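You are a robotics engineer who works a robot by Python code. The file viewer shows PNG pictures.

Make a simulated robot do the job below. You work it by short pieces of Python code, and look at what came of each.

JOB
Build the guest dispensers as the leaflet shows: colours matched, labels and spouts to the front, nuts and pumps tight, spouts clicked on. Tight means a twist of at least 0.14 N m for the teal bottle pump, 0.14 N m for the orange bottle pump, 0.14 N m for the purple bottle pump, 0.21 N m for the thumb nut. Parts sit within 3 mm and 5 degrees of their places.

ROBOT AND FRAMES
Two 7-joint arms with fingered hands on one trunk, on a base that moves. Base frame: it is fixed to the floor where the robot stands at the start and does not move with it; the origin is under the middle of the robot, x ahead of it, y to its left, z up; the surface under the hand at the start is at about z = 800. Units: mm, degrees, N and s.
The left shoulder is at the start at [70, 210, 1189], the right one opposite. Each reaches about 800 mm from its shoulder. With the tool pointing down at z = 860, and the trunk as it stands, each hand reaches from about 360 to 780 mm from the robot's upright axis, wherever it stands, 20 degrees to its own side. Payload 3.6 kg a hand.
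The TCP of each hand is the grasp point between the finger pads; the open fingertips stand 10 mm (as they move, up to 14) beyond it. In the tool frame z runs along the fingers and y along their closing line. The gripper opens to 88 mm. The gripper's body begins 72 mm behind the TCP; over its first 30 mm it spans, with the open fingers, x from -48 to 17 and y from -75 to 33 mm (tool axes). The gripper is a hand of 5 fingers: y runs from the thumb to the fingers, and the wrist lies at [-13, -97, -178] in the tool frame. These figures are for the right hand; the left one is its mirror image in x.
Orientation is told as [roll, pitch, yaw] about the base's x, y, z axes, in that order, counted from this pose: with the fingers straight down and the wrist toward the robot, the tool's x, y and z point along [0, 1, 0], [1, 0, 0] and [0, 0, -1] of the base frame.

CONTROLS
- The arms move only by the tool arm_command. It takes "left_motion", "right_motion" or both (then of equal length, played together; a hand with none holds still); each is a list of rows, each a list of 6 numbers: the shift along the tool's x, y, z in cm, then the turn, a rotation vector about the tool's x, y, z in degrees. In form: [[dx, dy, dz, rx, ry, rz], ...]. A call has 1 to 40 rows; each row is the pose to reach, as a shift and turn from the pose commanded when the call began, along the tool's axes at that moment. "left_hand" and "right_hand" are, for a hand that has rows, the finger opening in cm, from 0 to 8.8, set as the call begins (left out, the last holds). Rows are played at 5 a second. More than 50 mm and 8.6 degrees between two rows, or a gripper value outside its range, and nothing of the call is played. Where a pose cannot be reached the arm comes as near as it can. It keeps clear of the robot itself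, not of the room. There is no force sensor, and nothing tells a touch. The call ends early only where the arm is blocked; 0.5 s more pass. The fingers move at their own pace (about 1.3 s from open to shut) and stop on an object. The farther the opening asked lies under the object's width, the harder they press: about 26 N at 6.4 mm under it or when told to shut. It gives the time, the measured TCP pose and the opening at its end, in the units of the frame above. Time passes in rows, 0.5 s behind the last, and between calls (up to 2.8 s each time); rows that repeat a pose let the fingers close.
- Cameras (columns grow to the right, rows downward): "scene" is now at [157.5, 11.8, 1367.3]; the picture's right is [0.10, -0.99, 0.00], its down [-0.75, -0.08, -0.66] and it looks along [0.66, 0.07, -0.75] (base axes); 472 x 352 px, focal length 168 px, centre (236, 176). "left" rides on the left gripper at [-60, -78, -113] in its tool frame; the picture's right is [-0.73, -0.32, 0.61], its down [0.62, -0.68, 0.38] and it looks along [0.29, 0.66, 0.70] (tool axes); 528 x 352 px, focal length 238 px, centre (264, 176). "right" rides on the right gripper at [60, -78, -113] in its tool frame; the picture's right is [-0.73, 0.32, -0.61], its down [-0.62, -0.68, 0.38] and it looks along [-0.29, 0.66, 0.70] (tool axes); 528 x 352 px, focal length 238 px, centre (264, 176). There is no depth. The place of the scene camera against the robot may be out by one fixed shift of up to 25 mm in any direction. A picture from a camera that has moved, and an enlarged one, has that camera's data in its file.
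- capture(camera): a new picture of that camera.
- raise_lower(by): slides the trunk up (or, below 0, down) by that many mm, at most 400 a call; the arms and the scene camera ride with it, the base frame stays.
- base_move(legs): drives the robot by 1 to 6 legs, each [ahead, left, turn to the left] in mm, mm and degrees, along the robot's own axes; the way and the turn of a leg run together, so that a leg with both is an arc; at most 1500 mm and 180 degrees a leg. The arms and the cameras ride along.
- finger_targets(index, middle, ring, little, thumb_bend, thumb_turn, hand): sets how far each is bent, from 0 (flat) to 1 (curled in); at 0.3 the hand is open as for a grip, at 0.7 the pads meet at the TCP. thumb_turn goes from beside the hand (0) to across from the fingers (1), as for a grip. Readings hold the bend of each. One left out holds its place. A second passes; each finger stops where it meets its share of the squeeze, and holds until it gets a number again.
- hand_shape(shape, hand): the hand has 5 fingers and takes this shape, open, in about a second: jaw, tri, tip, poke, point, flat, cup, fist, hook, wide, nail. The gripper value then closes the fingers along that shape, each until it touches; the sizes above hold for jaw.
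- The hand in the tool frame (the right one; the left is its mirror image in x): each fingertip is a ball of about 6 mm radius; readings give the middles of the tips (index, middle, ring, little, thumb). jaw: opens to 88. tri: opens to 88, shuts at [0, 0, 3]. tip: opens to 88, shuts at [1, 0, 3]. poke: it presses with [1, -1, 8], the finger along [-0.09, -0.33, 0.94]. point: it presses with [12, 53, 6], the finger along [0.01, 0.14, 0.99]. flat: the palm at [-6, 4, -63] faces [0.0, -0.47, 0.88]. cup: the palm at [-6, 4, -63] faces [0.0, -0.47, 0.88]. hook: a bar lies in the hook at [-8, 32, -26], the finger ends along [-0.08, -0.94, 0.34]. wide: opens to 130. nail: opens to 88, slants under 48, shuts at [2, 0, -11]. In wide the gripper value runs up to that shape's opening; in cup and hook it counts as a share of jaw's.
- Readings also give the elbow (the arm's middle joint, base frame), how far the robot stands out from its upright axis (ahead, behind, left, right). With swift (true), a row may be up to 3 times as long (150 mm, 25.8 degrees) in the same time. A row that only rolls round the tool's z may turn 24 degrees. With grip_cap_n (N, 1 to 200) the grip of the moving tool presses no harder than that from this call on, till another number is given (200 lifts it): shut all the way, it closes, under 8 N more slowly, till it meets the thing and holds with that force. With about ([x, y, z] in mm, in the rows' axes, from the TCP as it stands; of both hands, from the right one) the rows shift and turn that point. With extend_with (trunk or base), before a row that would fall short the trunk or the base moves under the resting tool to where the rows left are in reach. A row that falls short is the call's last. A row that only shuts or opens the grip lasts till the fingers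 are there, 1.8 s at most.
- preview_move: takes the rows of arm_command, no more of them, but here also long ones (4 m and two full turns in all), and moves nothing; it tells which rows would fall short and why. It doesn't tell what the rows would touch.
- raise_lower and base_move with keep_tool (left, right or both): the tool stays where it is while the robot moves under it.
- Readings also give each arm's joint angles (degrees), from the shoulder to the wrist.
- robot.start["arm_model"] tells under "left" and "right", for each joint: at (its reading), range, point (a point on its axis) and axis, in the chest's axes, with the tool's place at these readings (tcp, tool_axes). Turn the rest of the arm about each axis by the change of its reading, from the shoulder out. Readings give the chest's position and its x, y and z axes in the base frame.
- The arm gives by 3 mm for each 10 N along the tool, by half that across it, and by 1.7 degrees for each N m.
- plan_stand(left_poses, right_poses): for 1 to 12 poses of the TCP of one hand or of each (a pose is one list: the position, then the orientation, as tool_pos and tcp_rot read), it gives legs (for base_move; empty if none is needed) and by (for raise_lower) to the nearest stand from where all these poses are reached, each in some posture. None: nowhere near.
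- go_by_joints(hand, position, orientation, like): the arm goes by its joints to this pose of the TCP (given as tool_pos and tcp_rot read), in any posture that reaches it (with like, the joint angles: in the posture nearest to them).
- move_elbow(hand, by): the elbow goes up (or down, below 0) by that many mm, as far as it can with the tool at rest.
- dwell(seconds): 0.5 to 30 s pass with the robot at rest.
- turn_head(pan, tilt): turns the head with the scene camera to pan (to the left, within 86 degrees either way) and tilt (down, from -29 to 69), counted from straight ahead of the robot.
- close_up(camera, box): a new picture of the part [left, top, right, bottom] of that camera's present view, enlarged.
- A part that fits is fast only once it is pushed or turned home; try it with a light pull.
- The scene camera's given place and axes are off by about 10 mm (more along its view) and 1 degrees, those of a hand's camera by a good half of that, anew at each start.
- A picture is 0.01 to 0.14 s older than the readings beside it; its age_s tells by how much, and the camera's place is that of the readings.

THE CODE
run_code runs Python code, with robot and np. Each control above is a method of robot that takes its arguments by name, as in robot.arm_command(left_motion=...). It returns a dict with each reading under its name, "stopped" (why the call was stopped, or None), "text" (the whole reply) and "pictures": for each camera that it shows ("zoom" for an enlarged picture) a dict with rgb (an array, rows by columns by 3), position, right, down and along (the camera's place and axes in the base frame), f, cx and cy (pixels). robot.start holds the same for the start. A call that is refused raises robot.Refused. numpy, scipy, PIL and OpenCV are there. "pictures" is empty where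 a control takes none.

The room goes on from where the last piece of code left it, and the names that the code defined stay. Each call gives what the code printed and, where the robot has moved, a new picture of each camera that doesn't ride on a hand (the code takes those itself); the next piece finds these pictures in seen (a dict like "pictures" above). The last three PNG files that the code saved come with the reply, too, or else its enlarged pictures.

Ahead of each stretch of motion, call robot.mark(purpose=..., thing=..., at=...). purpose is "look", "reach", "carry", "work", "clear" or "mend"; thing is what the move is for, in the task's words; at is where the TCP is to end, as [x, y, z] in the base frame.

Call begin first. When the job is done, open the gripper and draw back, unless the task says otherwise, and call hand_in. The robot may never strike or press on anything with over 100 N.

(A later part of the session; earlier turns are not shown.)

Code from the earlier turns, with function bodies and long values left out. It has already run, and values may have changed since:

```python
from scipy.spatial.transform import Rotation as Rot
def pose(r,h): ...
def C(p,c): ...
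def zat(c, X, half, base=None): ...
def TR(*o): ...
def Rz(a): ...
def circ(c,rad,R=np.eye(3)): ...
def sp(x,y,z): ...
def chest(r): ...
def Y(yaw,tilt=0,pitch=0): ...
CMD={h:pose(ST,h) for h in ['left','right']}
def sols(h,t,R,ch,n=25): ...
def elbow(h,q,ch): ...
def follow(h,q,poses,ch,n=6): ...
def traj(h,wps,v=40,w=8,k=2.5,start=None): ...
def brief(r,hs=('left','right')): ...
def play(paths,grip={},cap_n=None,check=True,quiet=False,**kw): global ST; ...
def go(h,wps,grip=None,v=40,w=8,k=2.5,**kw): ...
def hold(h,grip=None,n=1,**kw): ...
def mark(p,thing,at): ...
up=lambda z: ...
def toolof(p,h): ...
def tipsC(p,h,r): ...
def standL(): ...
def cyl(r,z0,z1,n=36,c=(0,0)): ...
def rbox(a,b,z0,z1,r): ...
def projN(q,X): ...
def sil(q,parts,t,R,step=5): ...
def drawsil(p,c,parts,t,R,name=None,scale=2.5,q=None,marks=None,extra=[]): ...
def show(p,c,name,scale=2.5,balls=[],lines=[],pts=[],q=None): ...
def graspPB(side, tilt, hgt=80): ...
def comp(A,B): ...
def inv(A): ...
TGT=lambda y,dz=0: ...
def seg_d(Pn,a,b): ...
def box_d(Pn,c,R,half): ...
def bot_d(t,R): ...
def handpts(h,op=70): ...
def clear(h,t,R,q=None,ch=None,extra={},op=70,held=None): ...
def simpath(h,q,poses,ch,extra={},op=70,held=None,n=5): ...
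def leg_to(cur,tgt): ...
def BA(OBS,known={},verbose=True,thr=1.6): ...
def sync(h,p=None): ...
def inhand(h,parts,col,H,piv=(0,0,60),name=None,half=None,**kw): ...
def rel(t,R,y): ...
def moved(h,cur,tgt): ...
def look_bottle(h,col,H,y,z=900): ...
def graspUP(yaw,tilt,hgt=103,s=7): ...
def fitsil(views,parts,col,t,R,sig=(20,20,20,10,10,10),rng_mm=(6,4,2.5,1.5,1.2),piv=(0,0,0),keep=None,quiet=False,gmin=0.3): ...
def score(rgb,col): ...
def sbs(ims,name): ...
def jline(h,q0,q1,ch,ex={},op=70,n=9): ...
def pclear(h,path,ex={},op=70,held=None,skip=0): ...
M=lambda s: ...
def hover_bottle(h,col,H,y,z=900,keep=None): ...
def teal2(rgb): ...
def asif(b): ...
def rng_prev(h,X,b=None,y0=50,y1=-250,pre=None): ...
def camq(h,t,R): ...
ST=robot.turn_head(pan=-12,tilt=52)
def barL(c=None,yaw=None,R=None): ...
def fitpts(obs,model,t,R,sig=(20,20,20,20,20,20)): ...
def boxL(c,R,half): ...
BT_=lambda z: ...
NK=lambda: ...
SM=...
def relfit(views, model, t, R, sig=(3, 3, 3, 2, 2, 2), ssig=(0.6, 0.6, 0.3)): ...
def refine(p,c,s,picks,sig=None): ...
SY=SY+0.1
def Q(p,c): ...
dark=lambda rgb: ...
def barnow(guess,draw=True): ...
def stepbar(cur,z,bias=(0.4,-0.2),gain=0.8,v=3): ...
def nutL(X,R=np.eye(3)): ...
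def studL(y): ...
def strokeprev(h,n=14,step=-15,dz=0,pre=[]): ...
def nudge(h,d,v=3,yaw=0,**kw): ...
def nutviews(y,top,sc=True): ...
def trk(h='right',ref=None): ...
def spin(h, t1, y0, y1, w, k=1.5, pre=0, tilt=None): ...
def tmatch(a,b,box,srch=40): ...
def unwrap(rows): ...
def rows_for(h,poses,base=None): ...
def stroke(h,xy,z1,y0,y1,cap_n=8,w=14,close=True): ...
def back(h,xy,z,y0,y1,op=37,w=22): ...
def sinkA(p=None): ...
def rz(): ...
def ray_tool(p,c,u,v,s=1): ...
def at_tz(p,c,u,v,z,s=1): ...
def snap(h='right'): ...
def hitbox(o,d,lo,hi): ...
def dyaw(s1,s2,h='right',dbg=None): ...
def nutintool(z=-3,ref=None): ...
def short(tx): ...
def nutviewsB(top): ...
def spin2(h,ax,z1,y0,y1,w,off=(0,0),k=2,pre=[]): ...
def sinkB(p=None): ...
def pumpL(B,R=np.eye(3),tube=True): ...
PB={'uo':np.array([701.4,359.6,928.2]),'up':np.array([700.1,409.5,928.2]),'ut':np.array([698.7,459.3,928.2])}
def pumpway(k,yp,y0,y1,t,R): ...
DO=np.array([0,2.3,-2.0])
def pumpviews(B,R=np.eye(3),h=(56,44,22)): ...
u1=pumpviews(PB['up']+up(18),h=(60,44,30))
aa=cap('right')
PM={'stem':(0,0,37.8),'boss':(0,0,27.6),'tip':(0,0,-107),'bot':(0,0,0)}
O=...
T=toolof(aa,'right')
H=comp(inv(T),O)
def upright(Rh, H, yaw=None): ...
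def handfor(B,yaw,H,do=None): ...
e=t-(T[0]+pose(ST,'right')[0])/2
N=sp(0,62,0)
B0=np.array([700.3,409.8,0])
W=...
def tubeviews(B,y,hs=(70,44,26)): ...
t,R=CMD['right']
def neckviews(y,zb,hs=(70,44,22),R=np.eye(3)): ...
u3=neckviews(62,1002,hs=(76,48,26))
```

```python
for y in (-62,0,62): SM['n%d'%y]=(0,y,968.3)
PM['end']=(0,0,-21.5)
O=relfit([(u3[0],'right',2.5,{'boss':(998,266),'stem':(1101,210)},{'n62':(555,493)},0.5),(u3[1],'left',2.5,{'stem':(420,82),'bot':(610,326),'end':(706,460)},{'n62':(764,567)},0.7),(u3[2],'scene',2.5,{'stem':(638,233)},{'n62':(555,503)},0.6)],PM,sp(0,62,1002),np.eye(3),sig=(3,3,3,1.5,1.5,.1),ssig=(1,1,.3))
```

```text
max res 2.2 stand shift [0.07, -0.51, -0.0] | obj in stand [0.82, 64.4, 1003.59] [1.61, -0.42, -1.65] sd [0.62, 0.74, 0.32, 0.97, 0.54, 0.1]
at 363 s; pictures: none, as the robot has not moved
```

```python
t,R=CMD['right']; d=Rz(SY)@[-1.0,-2.0,0]
r=go('right',[(t+d-up(10),R,8),(t+d-up(30),R,10),(t+d-up(37),R,3.5)],k=1.5); trk()
u4=neckviews(62,966.6,hs=(60,44,22))
```

```text
t=364.4 stopped=None
 right: [862.  234.4 980.5] rpy [2.7, -2.2, -142.2] err [ 0.4 -2.8  0.2] [-0.18, -0.31, -0.14] w=26.1 q=[81, 69, -114, 125, -138, 31, -137]
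 right joints allow a turn about the tool's z of: [320.0, -10.0]
yaw 217.8 actual [862.3 234.9 980.9] cmd [861.6 237.2 980.3] err [ 0.7 -2.3  0.6] w 26.1 chest [1285.4, 47.9, 1314.4] [-0.0013, 0.0]
at 364 s; pictures: scene, z1.png, z2.png, z3.png
```

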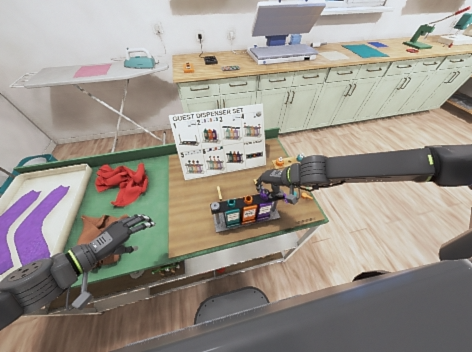

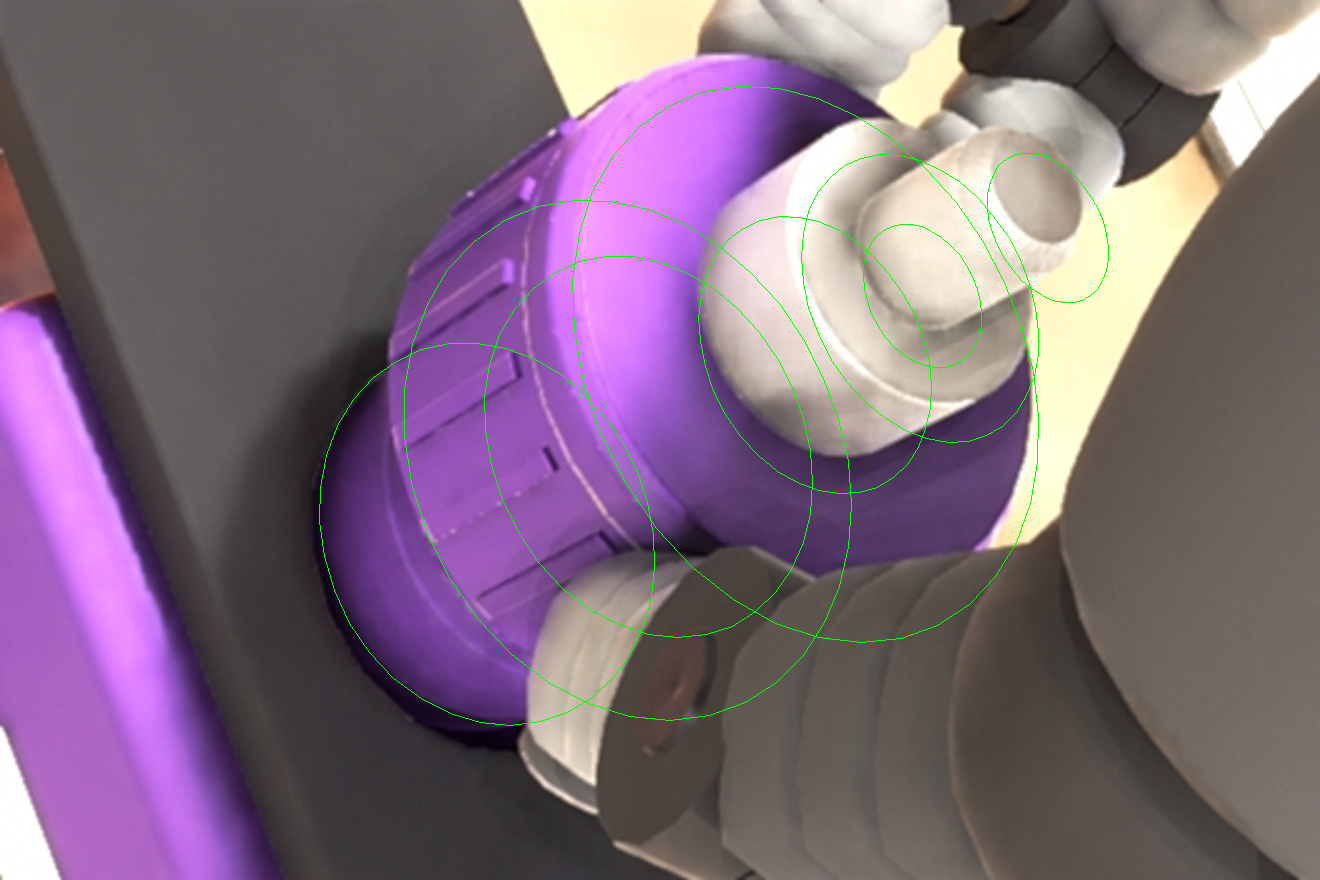

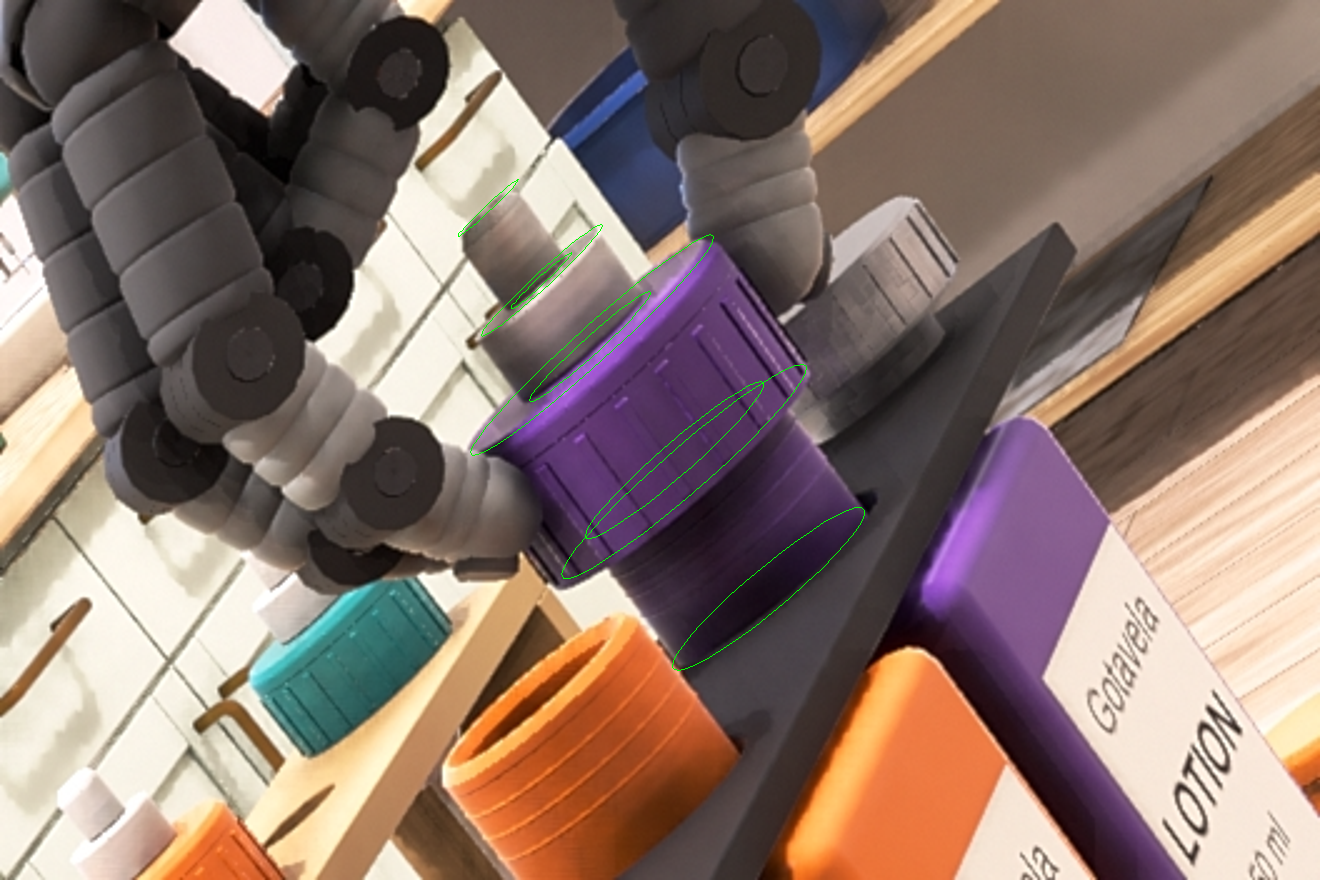

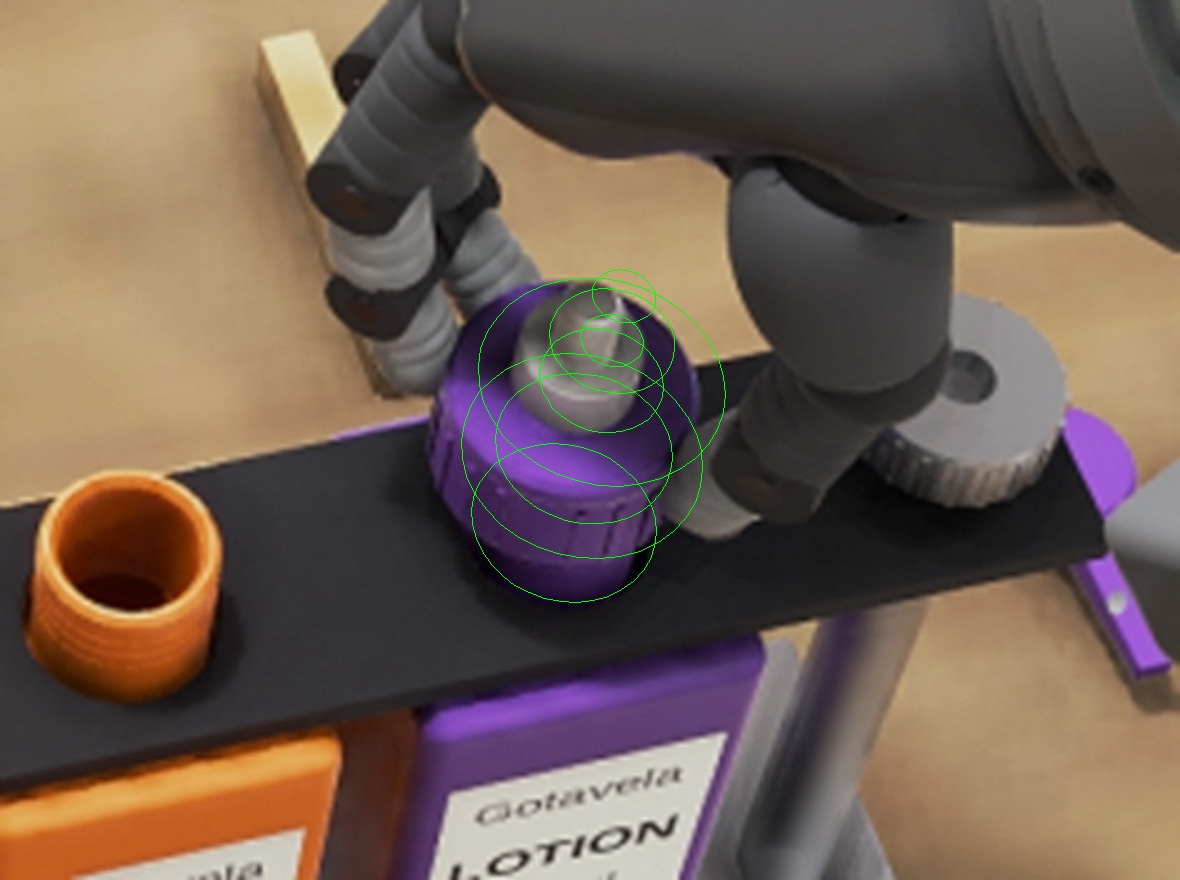

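```python
t,R=CMD['right']; d=Rz(SY)@[0.4,1.9,0]
r=go('right',[(t+d-up(0.5),R,2),(t+d-up(5.5),R,2.5)],k=1); trk()
u5=neckviews(62,961,hs=(60,44,22))
```

```text
t=365.5 stopped=None
 right: [863.3 236.8 976.9] rpy [2.6, -2.2, -142.3] err [ 1.4 -2.3  2.1] [-0.1, -0.25, -0.24] w=26.2 q=[81, 69, -114, 125, -139, 31, -137]
 right joints allow a turn about the tool's z of: [320.0, -10.0]
yaw 217.7 actual [863.  236.7 976.8] cmd [861.9 239.1 974.8] err [ 1.1 -2.4  2. ] w 26.2 chest [1285.1, 47.8, 1314.4] [-0.0016, -0.0002]
at 366 s; pictures: scene, z1.png, z2.png, z3.png
```

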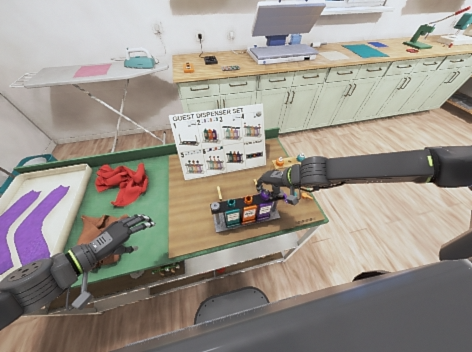

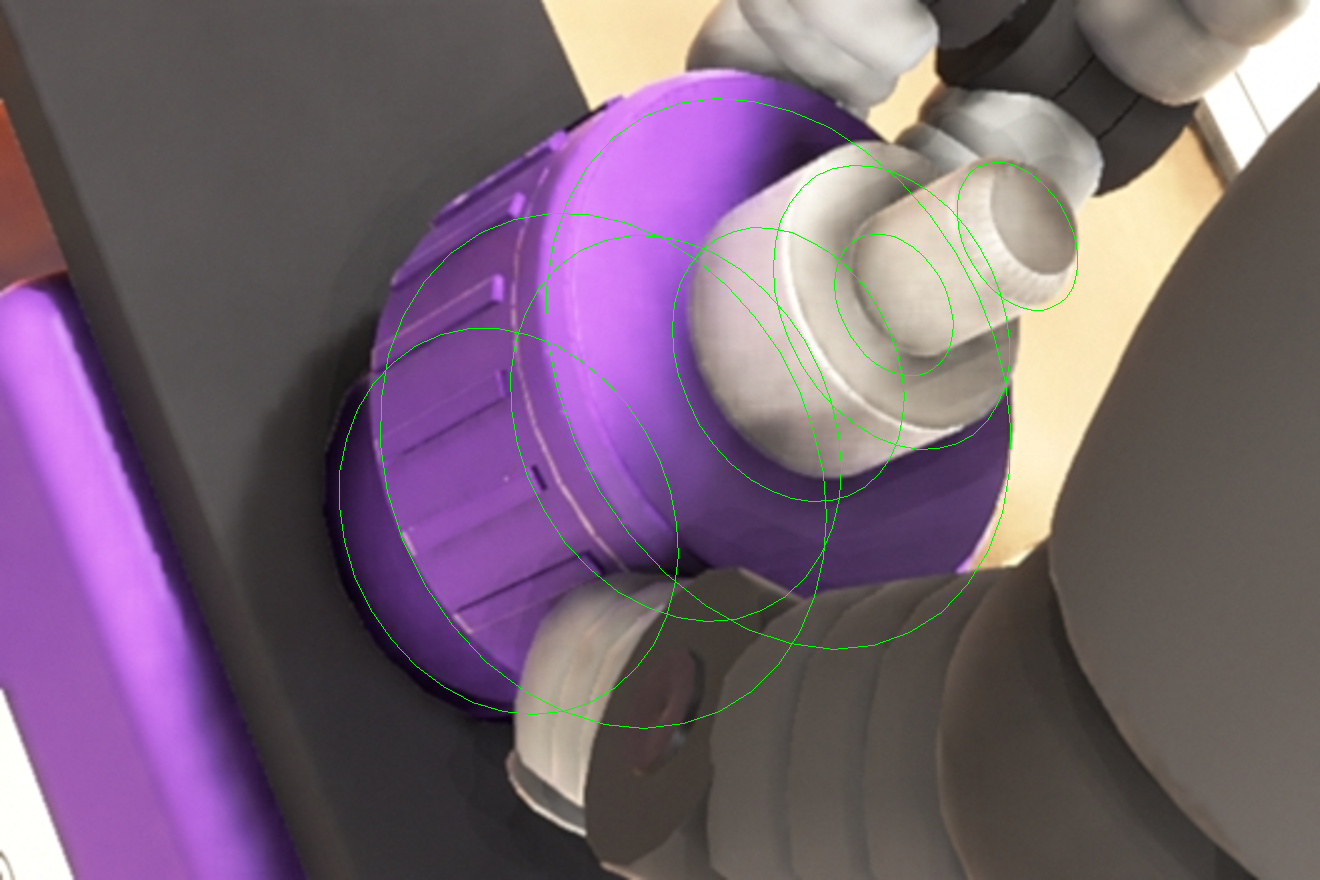

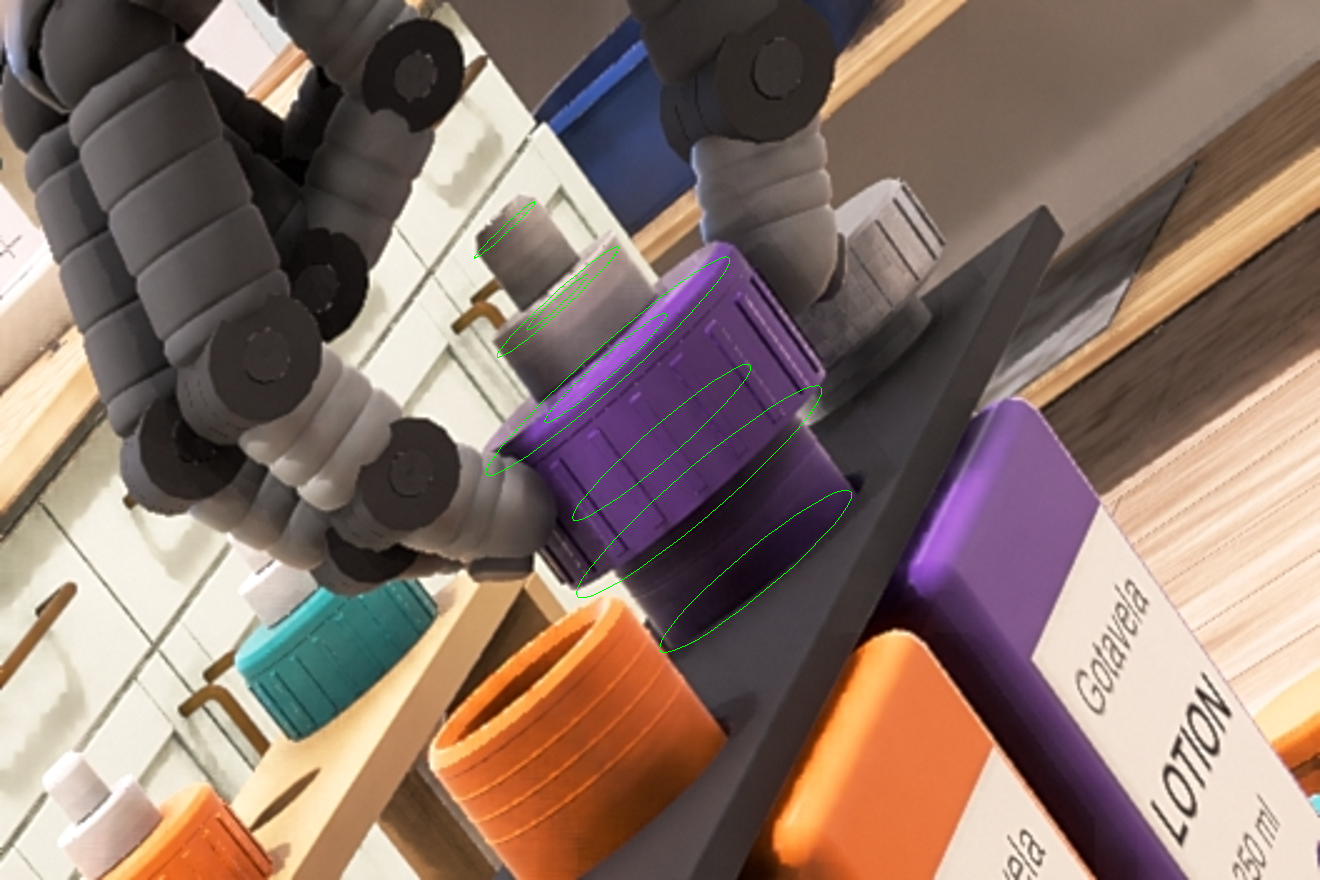

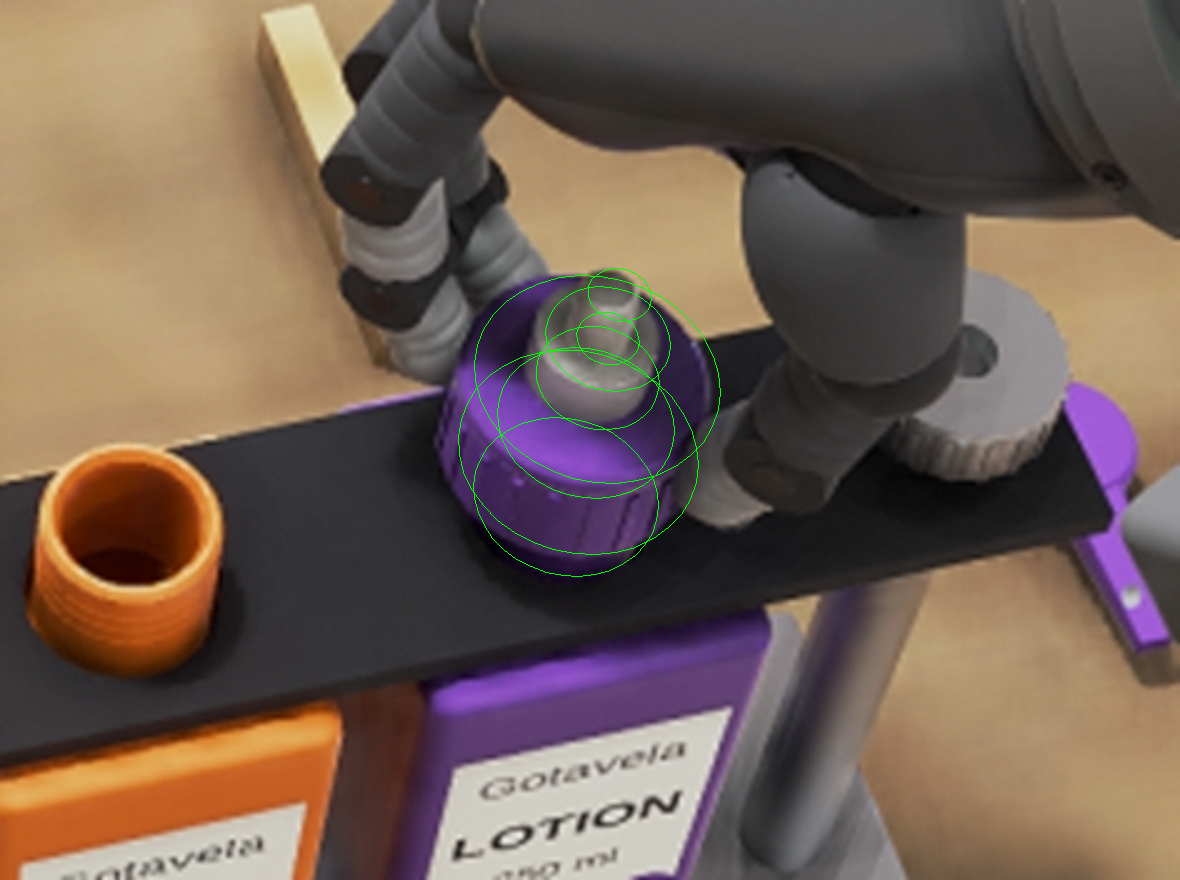

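```python
def turn(h,ax,ang,dz,w=12,k=2,dxy=(0,0),start=None):
    t0,R0_=start or CMD[h]; n=max(1,int(np.ceil(abs(ang)/30))); A=np.r_[ax[0],ax[1],0]
    return traj(h,[(A+Rz(ang*i/n)@(t0-A)+np.r_[dxy[0],dxy[1],dz]*i/n,Rz(ang*i/n)@R0_) for i in range(1,n+1)],40,w,k)
t,R=CMD['right']; AXP=(t+R@H[0])[:2]; print(AXP)
q=u5[1]; l=int(round(264-q['cx']/6)); t_=int(round(176-q['cy']/6)); LB=[l,t_,l+88,t_+59]; print(LB,q['f'])
mark('work','purple bottle pump',sp(0,62,968))
try: r=play({'right':turn('right',AXP,-125,-0.9,w=12)})
except robot.Refused as e: print(e); r=play({'right':turn('right',AXP,-125,-0.9,w=8.4)})
trk(); u6=neckviews(62,962,hs=(60,44,22))
```

```text
[863.6 237.9]
[315, 21, 403, 80] 1428.7
t=368.7 stopped=None
 right: [867.9 235.6 975. ] rpy [2.3, -2.7, 93.3] err [ 2.4 -3.   1.1] [0.37, -0.04, 0.35] w=25.9 q=[108, 13, -146, 113, -94, 76, 1]
 right joints allow a turn about the tool's z of: [190.0, -140.0]
yaw 93.3 actual [867.6 235.4 975.2] cmd [865.5 238.6 973.9] err [ 2.1 -3.1  1.3] w 25.9 chest [1281.8, 45.9, 1313.4] [-0.0023, -0.001]
at 369 s; pictures: scene, z1.png, z2.png, z3.png
```

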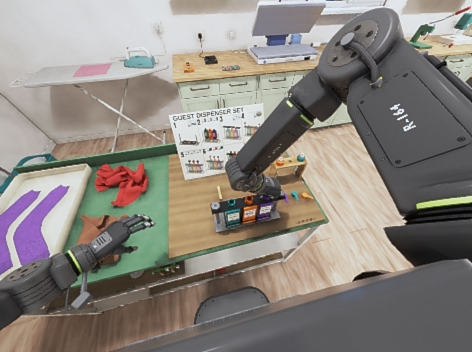

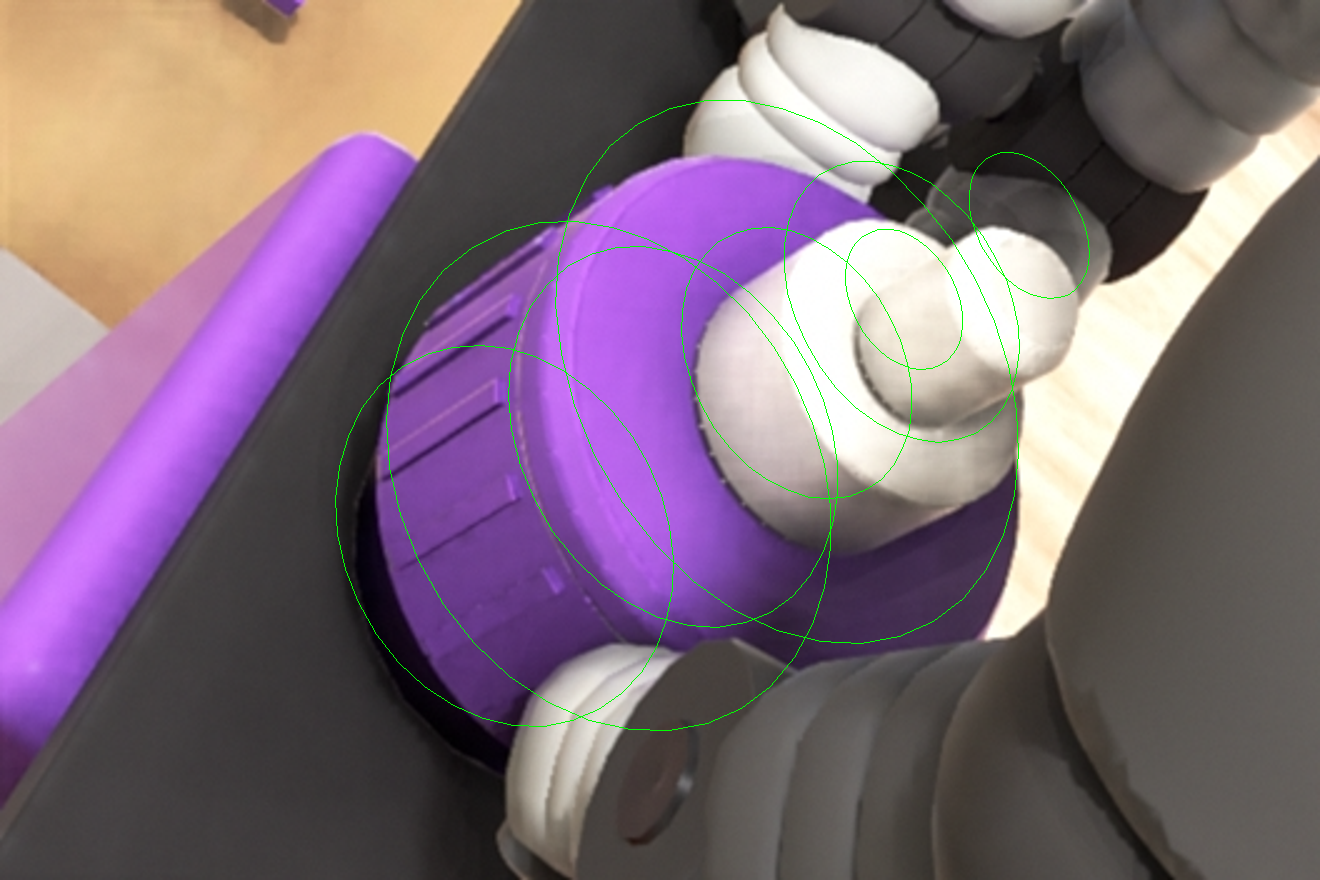

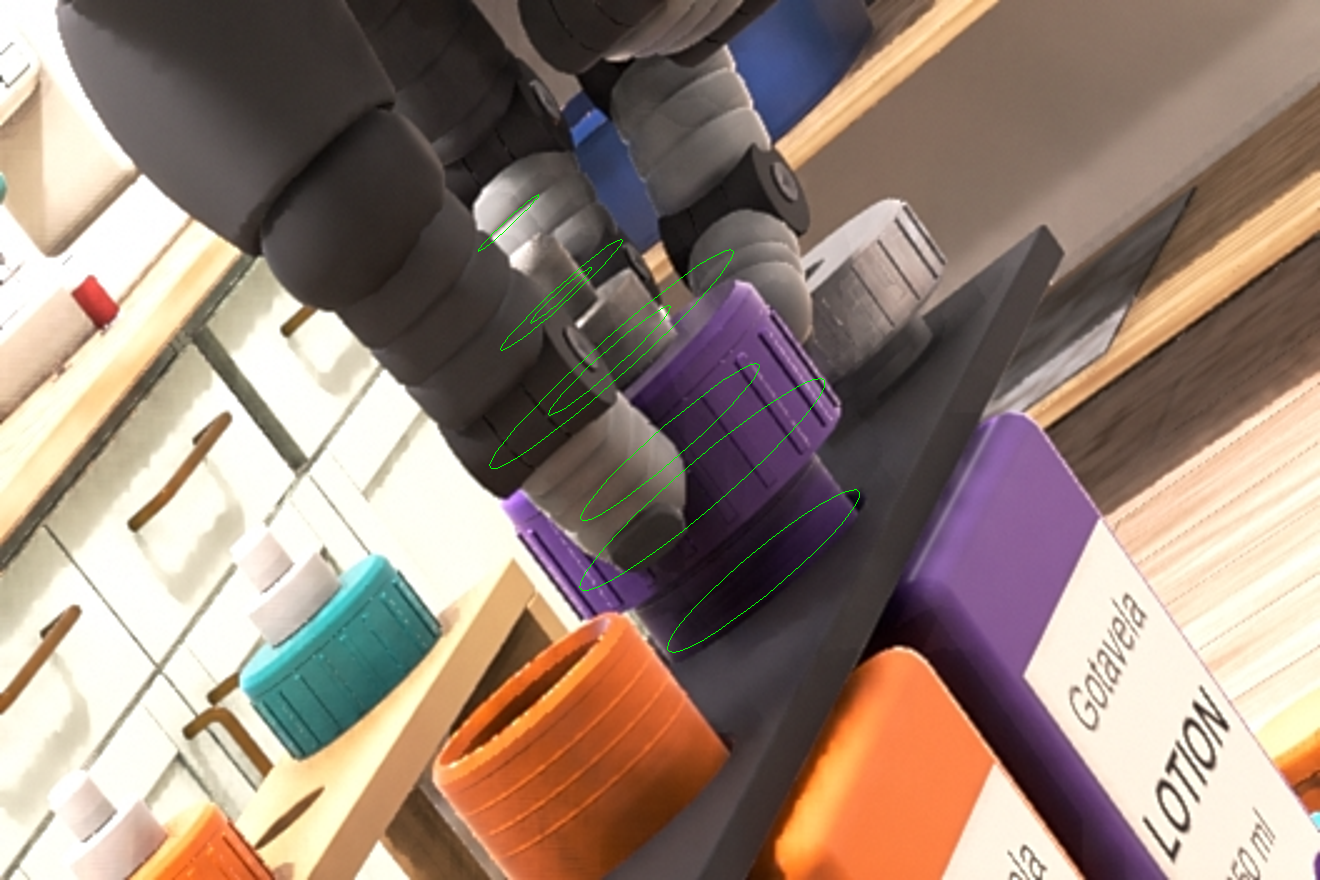

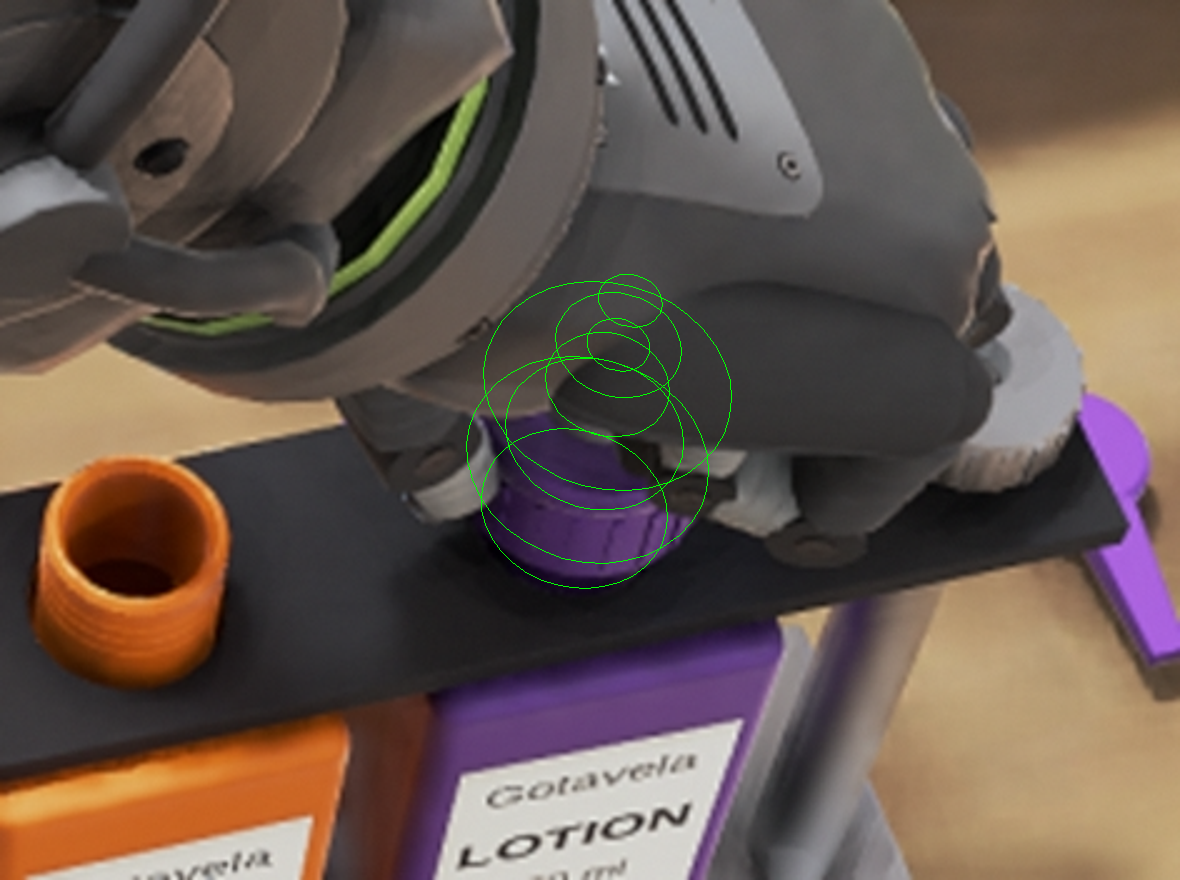

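```python
AXP=AXP+[-0.6,0.3]
r=play({'right':turn('right',AXP,-160,-2.3,w=13,dxy=(-0.6,0.3))}); trk(); print(ST['right_fingertips']); u7=neckviews(62,958,hs=(60,44,22))
```

```text
t=372.3 stopped=None
 right: [861.3 234.4 971.9] rpy [2.6, -2.4, -67.0] err [ 1.2 -2.9  0.3] [0.03, -0.24, 0.06] w=26.3 q=[93, 50, -126, 95, -42, 53, 84]
 right joints allow a turn about the tool's z of: [40.0, -290.0]
yaw 293.0 actual [860.8 234.1 972.3] cmd [860.1 237.3 971.6] err [ 0.6 -3.2  0.7] w 26.3 chest [1282.6, 45.9, 1310.7] [-0.0017, -0.0005]
[[7.5, 19.5, 4.1], [-6.5, 17.9, 3.4], [-20.6, -3.9, -55.4], [-31.0, -5.3, -60.1], [-0.4, -19.3, 2.1]]
at 372 s; pictures: scene, z1.png, z2.png, z3.png
```

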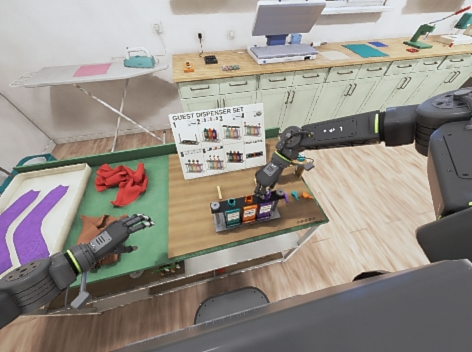

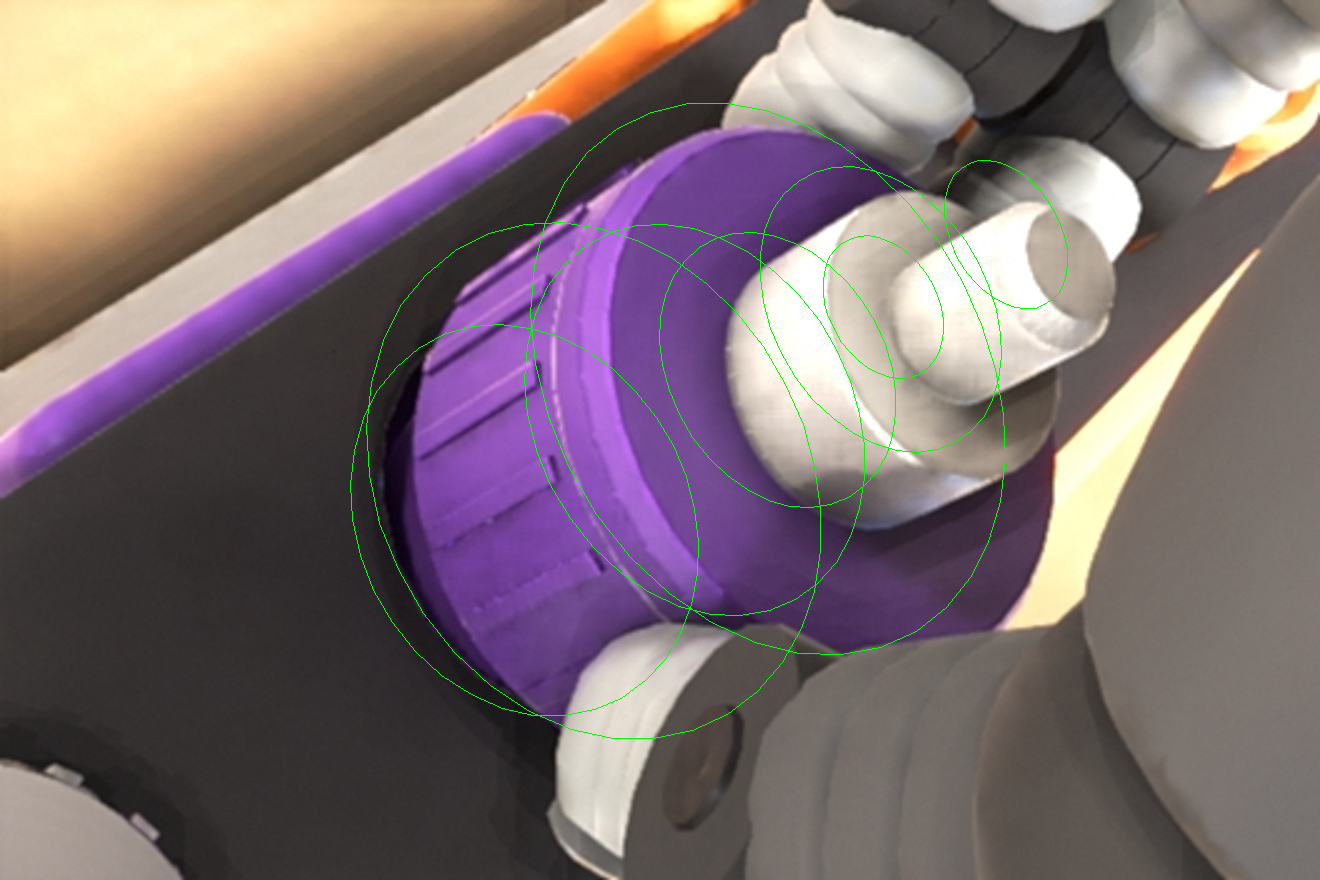

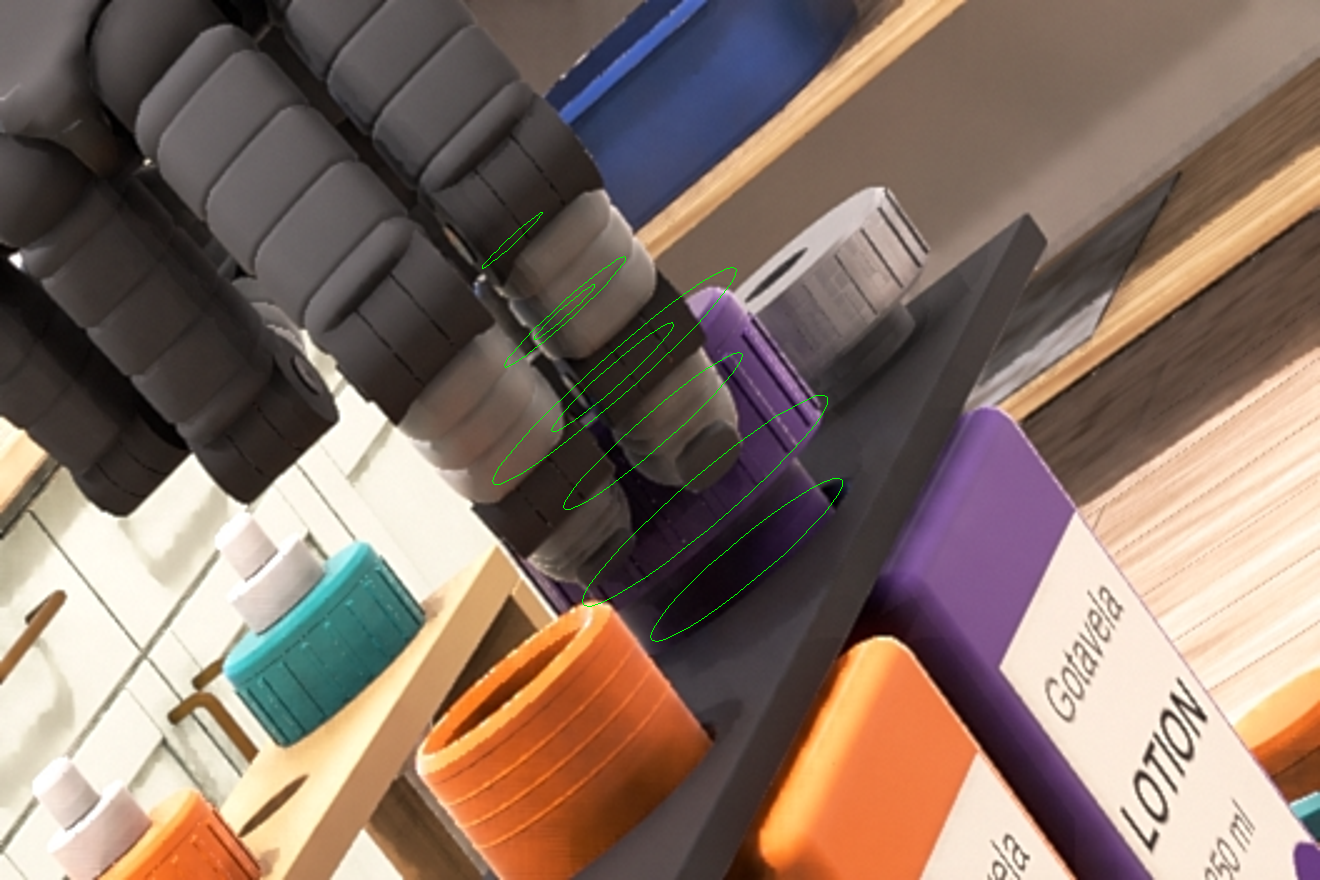

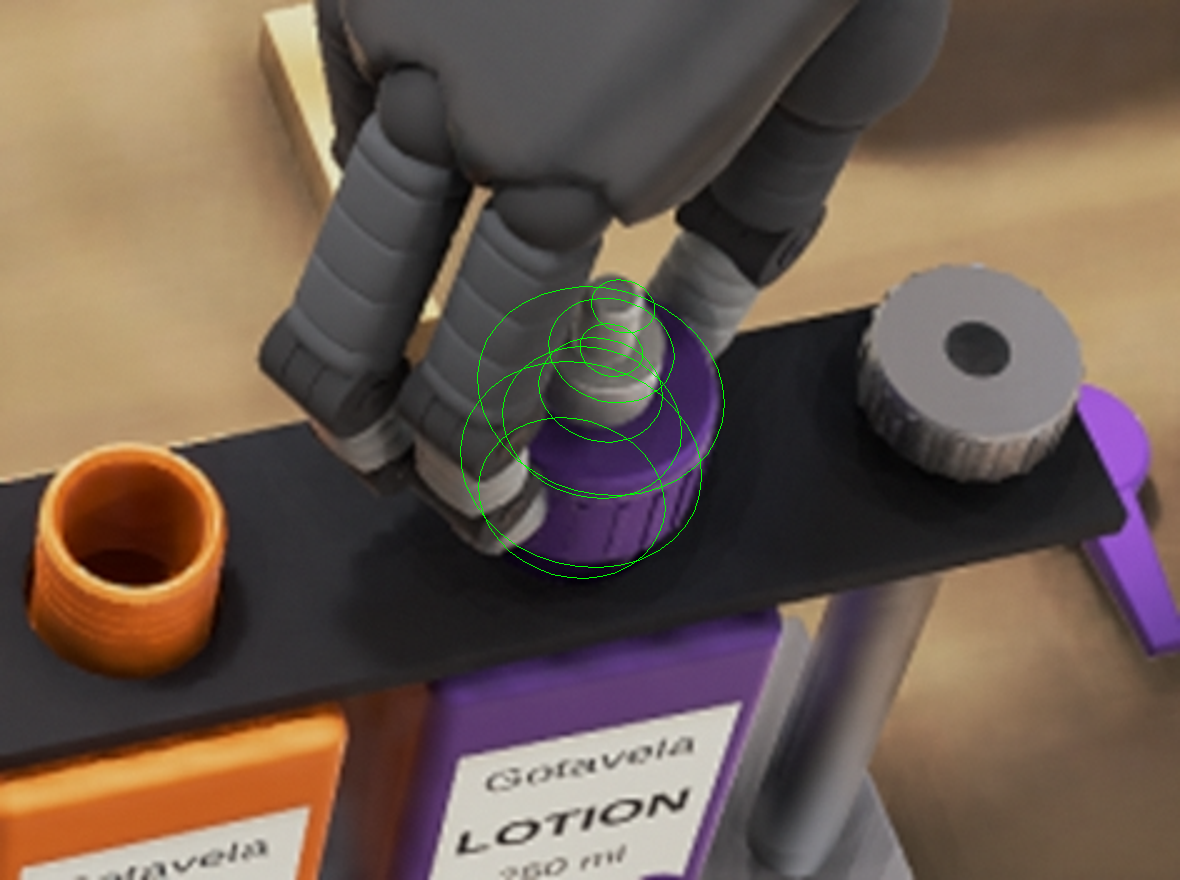

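```python
def backP(ax,z,y0,y1,op=41,lift=4,w=22):
    h='right'; A=np.r_[ax[0],ax[1],0]; t0=CMD[h][0]; s=np.sign(y1-y0); n=int(np.ceil((abs(y1-y0)-16)/w))
    pa=[CMD[h],(A+up(t0[2]+lift/2),Y(y0)),(A+up(z+lift),Y(y0+8*s))]+[(A+up(z+lift),Y(a)) for a in np.linspace(y0+8*s,y1-8*s,n+1)[1:]]+[(A+up(z+lift*0.3),Y(y1-1*s)),(A+up(z),Y(y1))]
    r=play({h:pa},{h:op},quiet=True); assert r and not r['stopped']; return r
AXP=(863.2,238.9); backP(AXP,971.2,-67,218); trk()
u8=neckviews(62,957.7,hs=(60,44,22))
```

```text
yaw 218.0 actual [864.1 236.4 972.2] cmd [863.2 238.9 971.2] err [ 0.9 -2.5  1. ] w 41.0 chest [1283.7, 47.2, 1313.2] [-0.0014, -0.0001]
at 377 s; pictures: scene, z1.png, z2.png, z3.png
```

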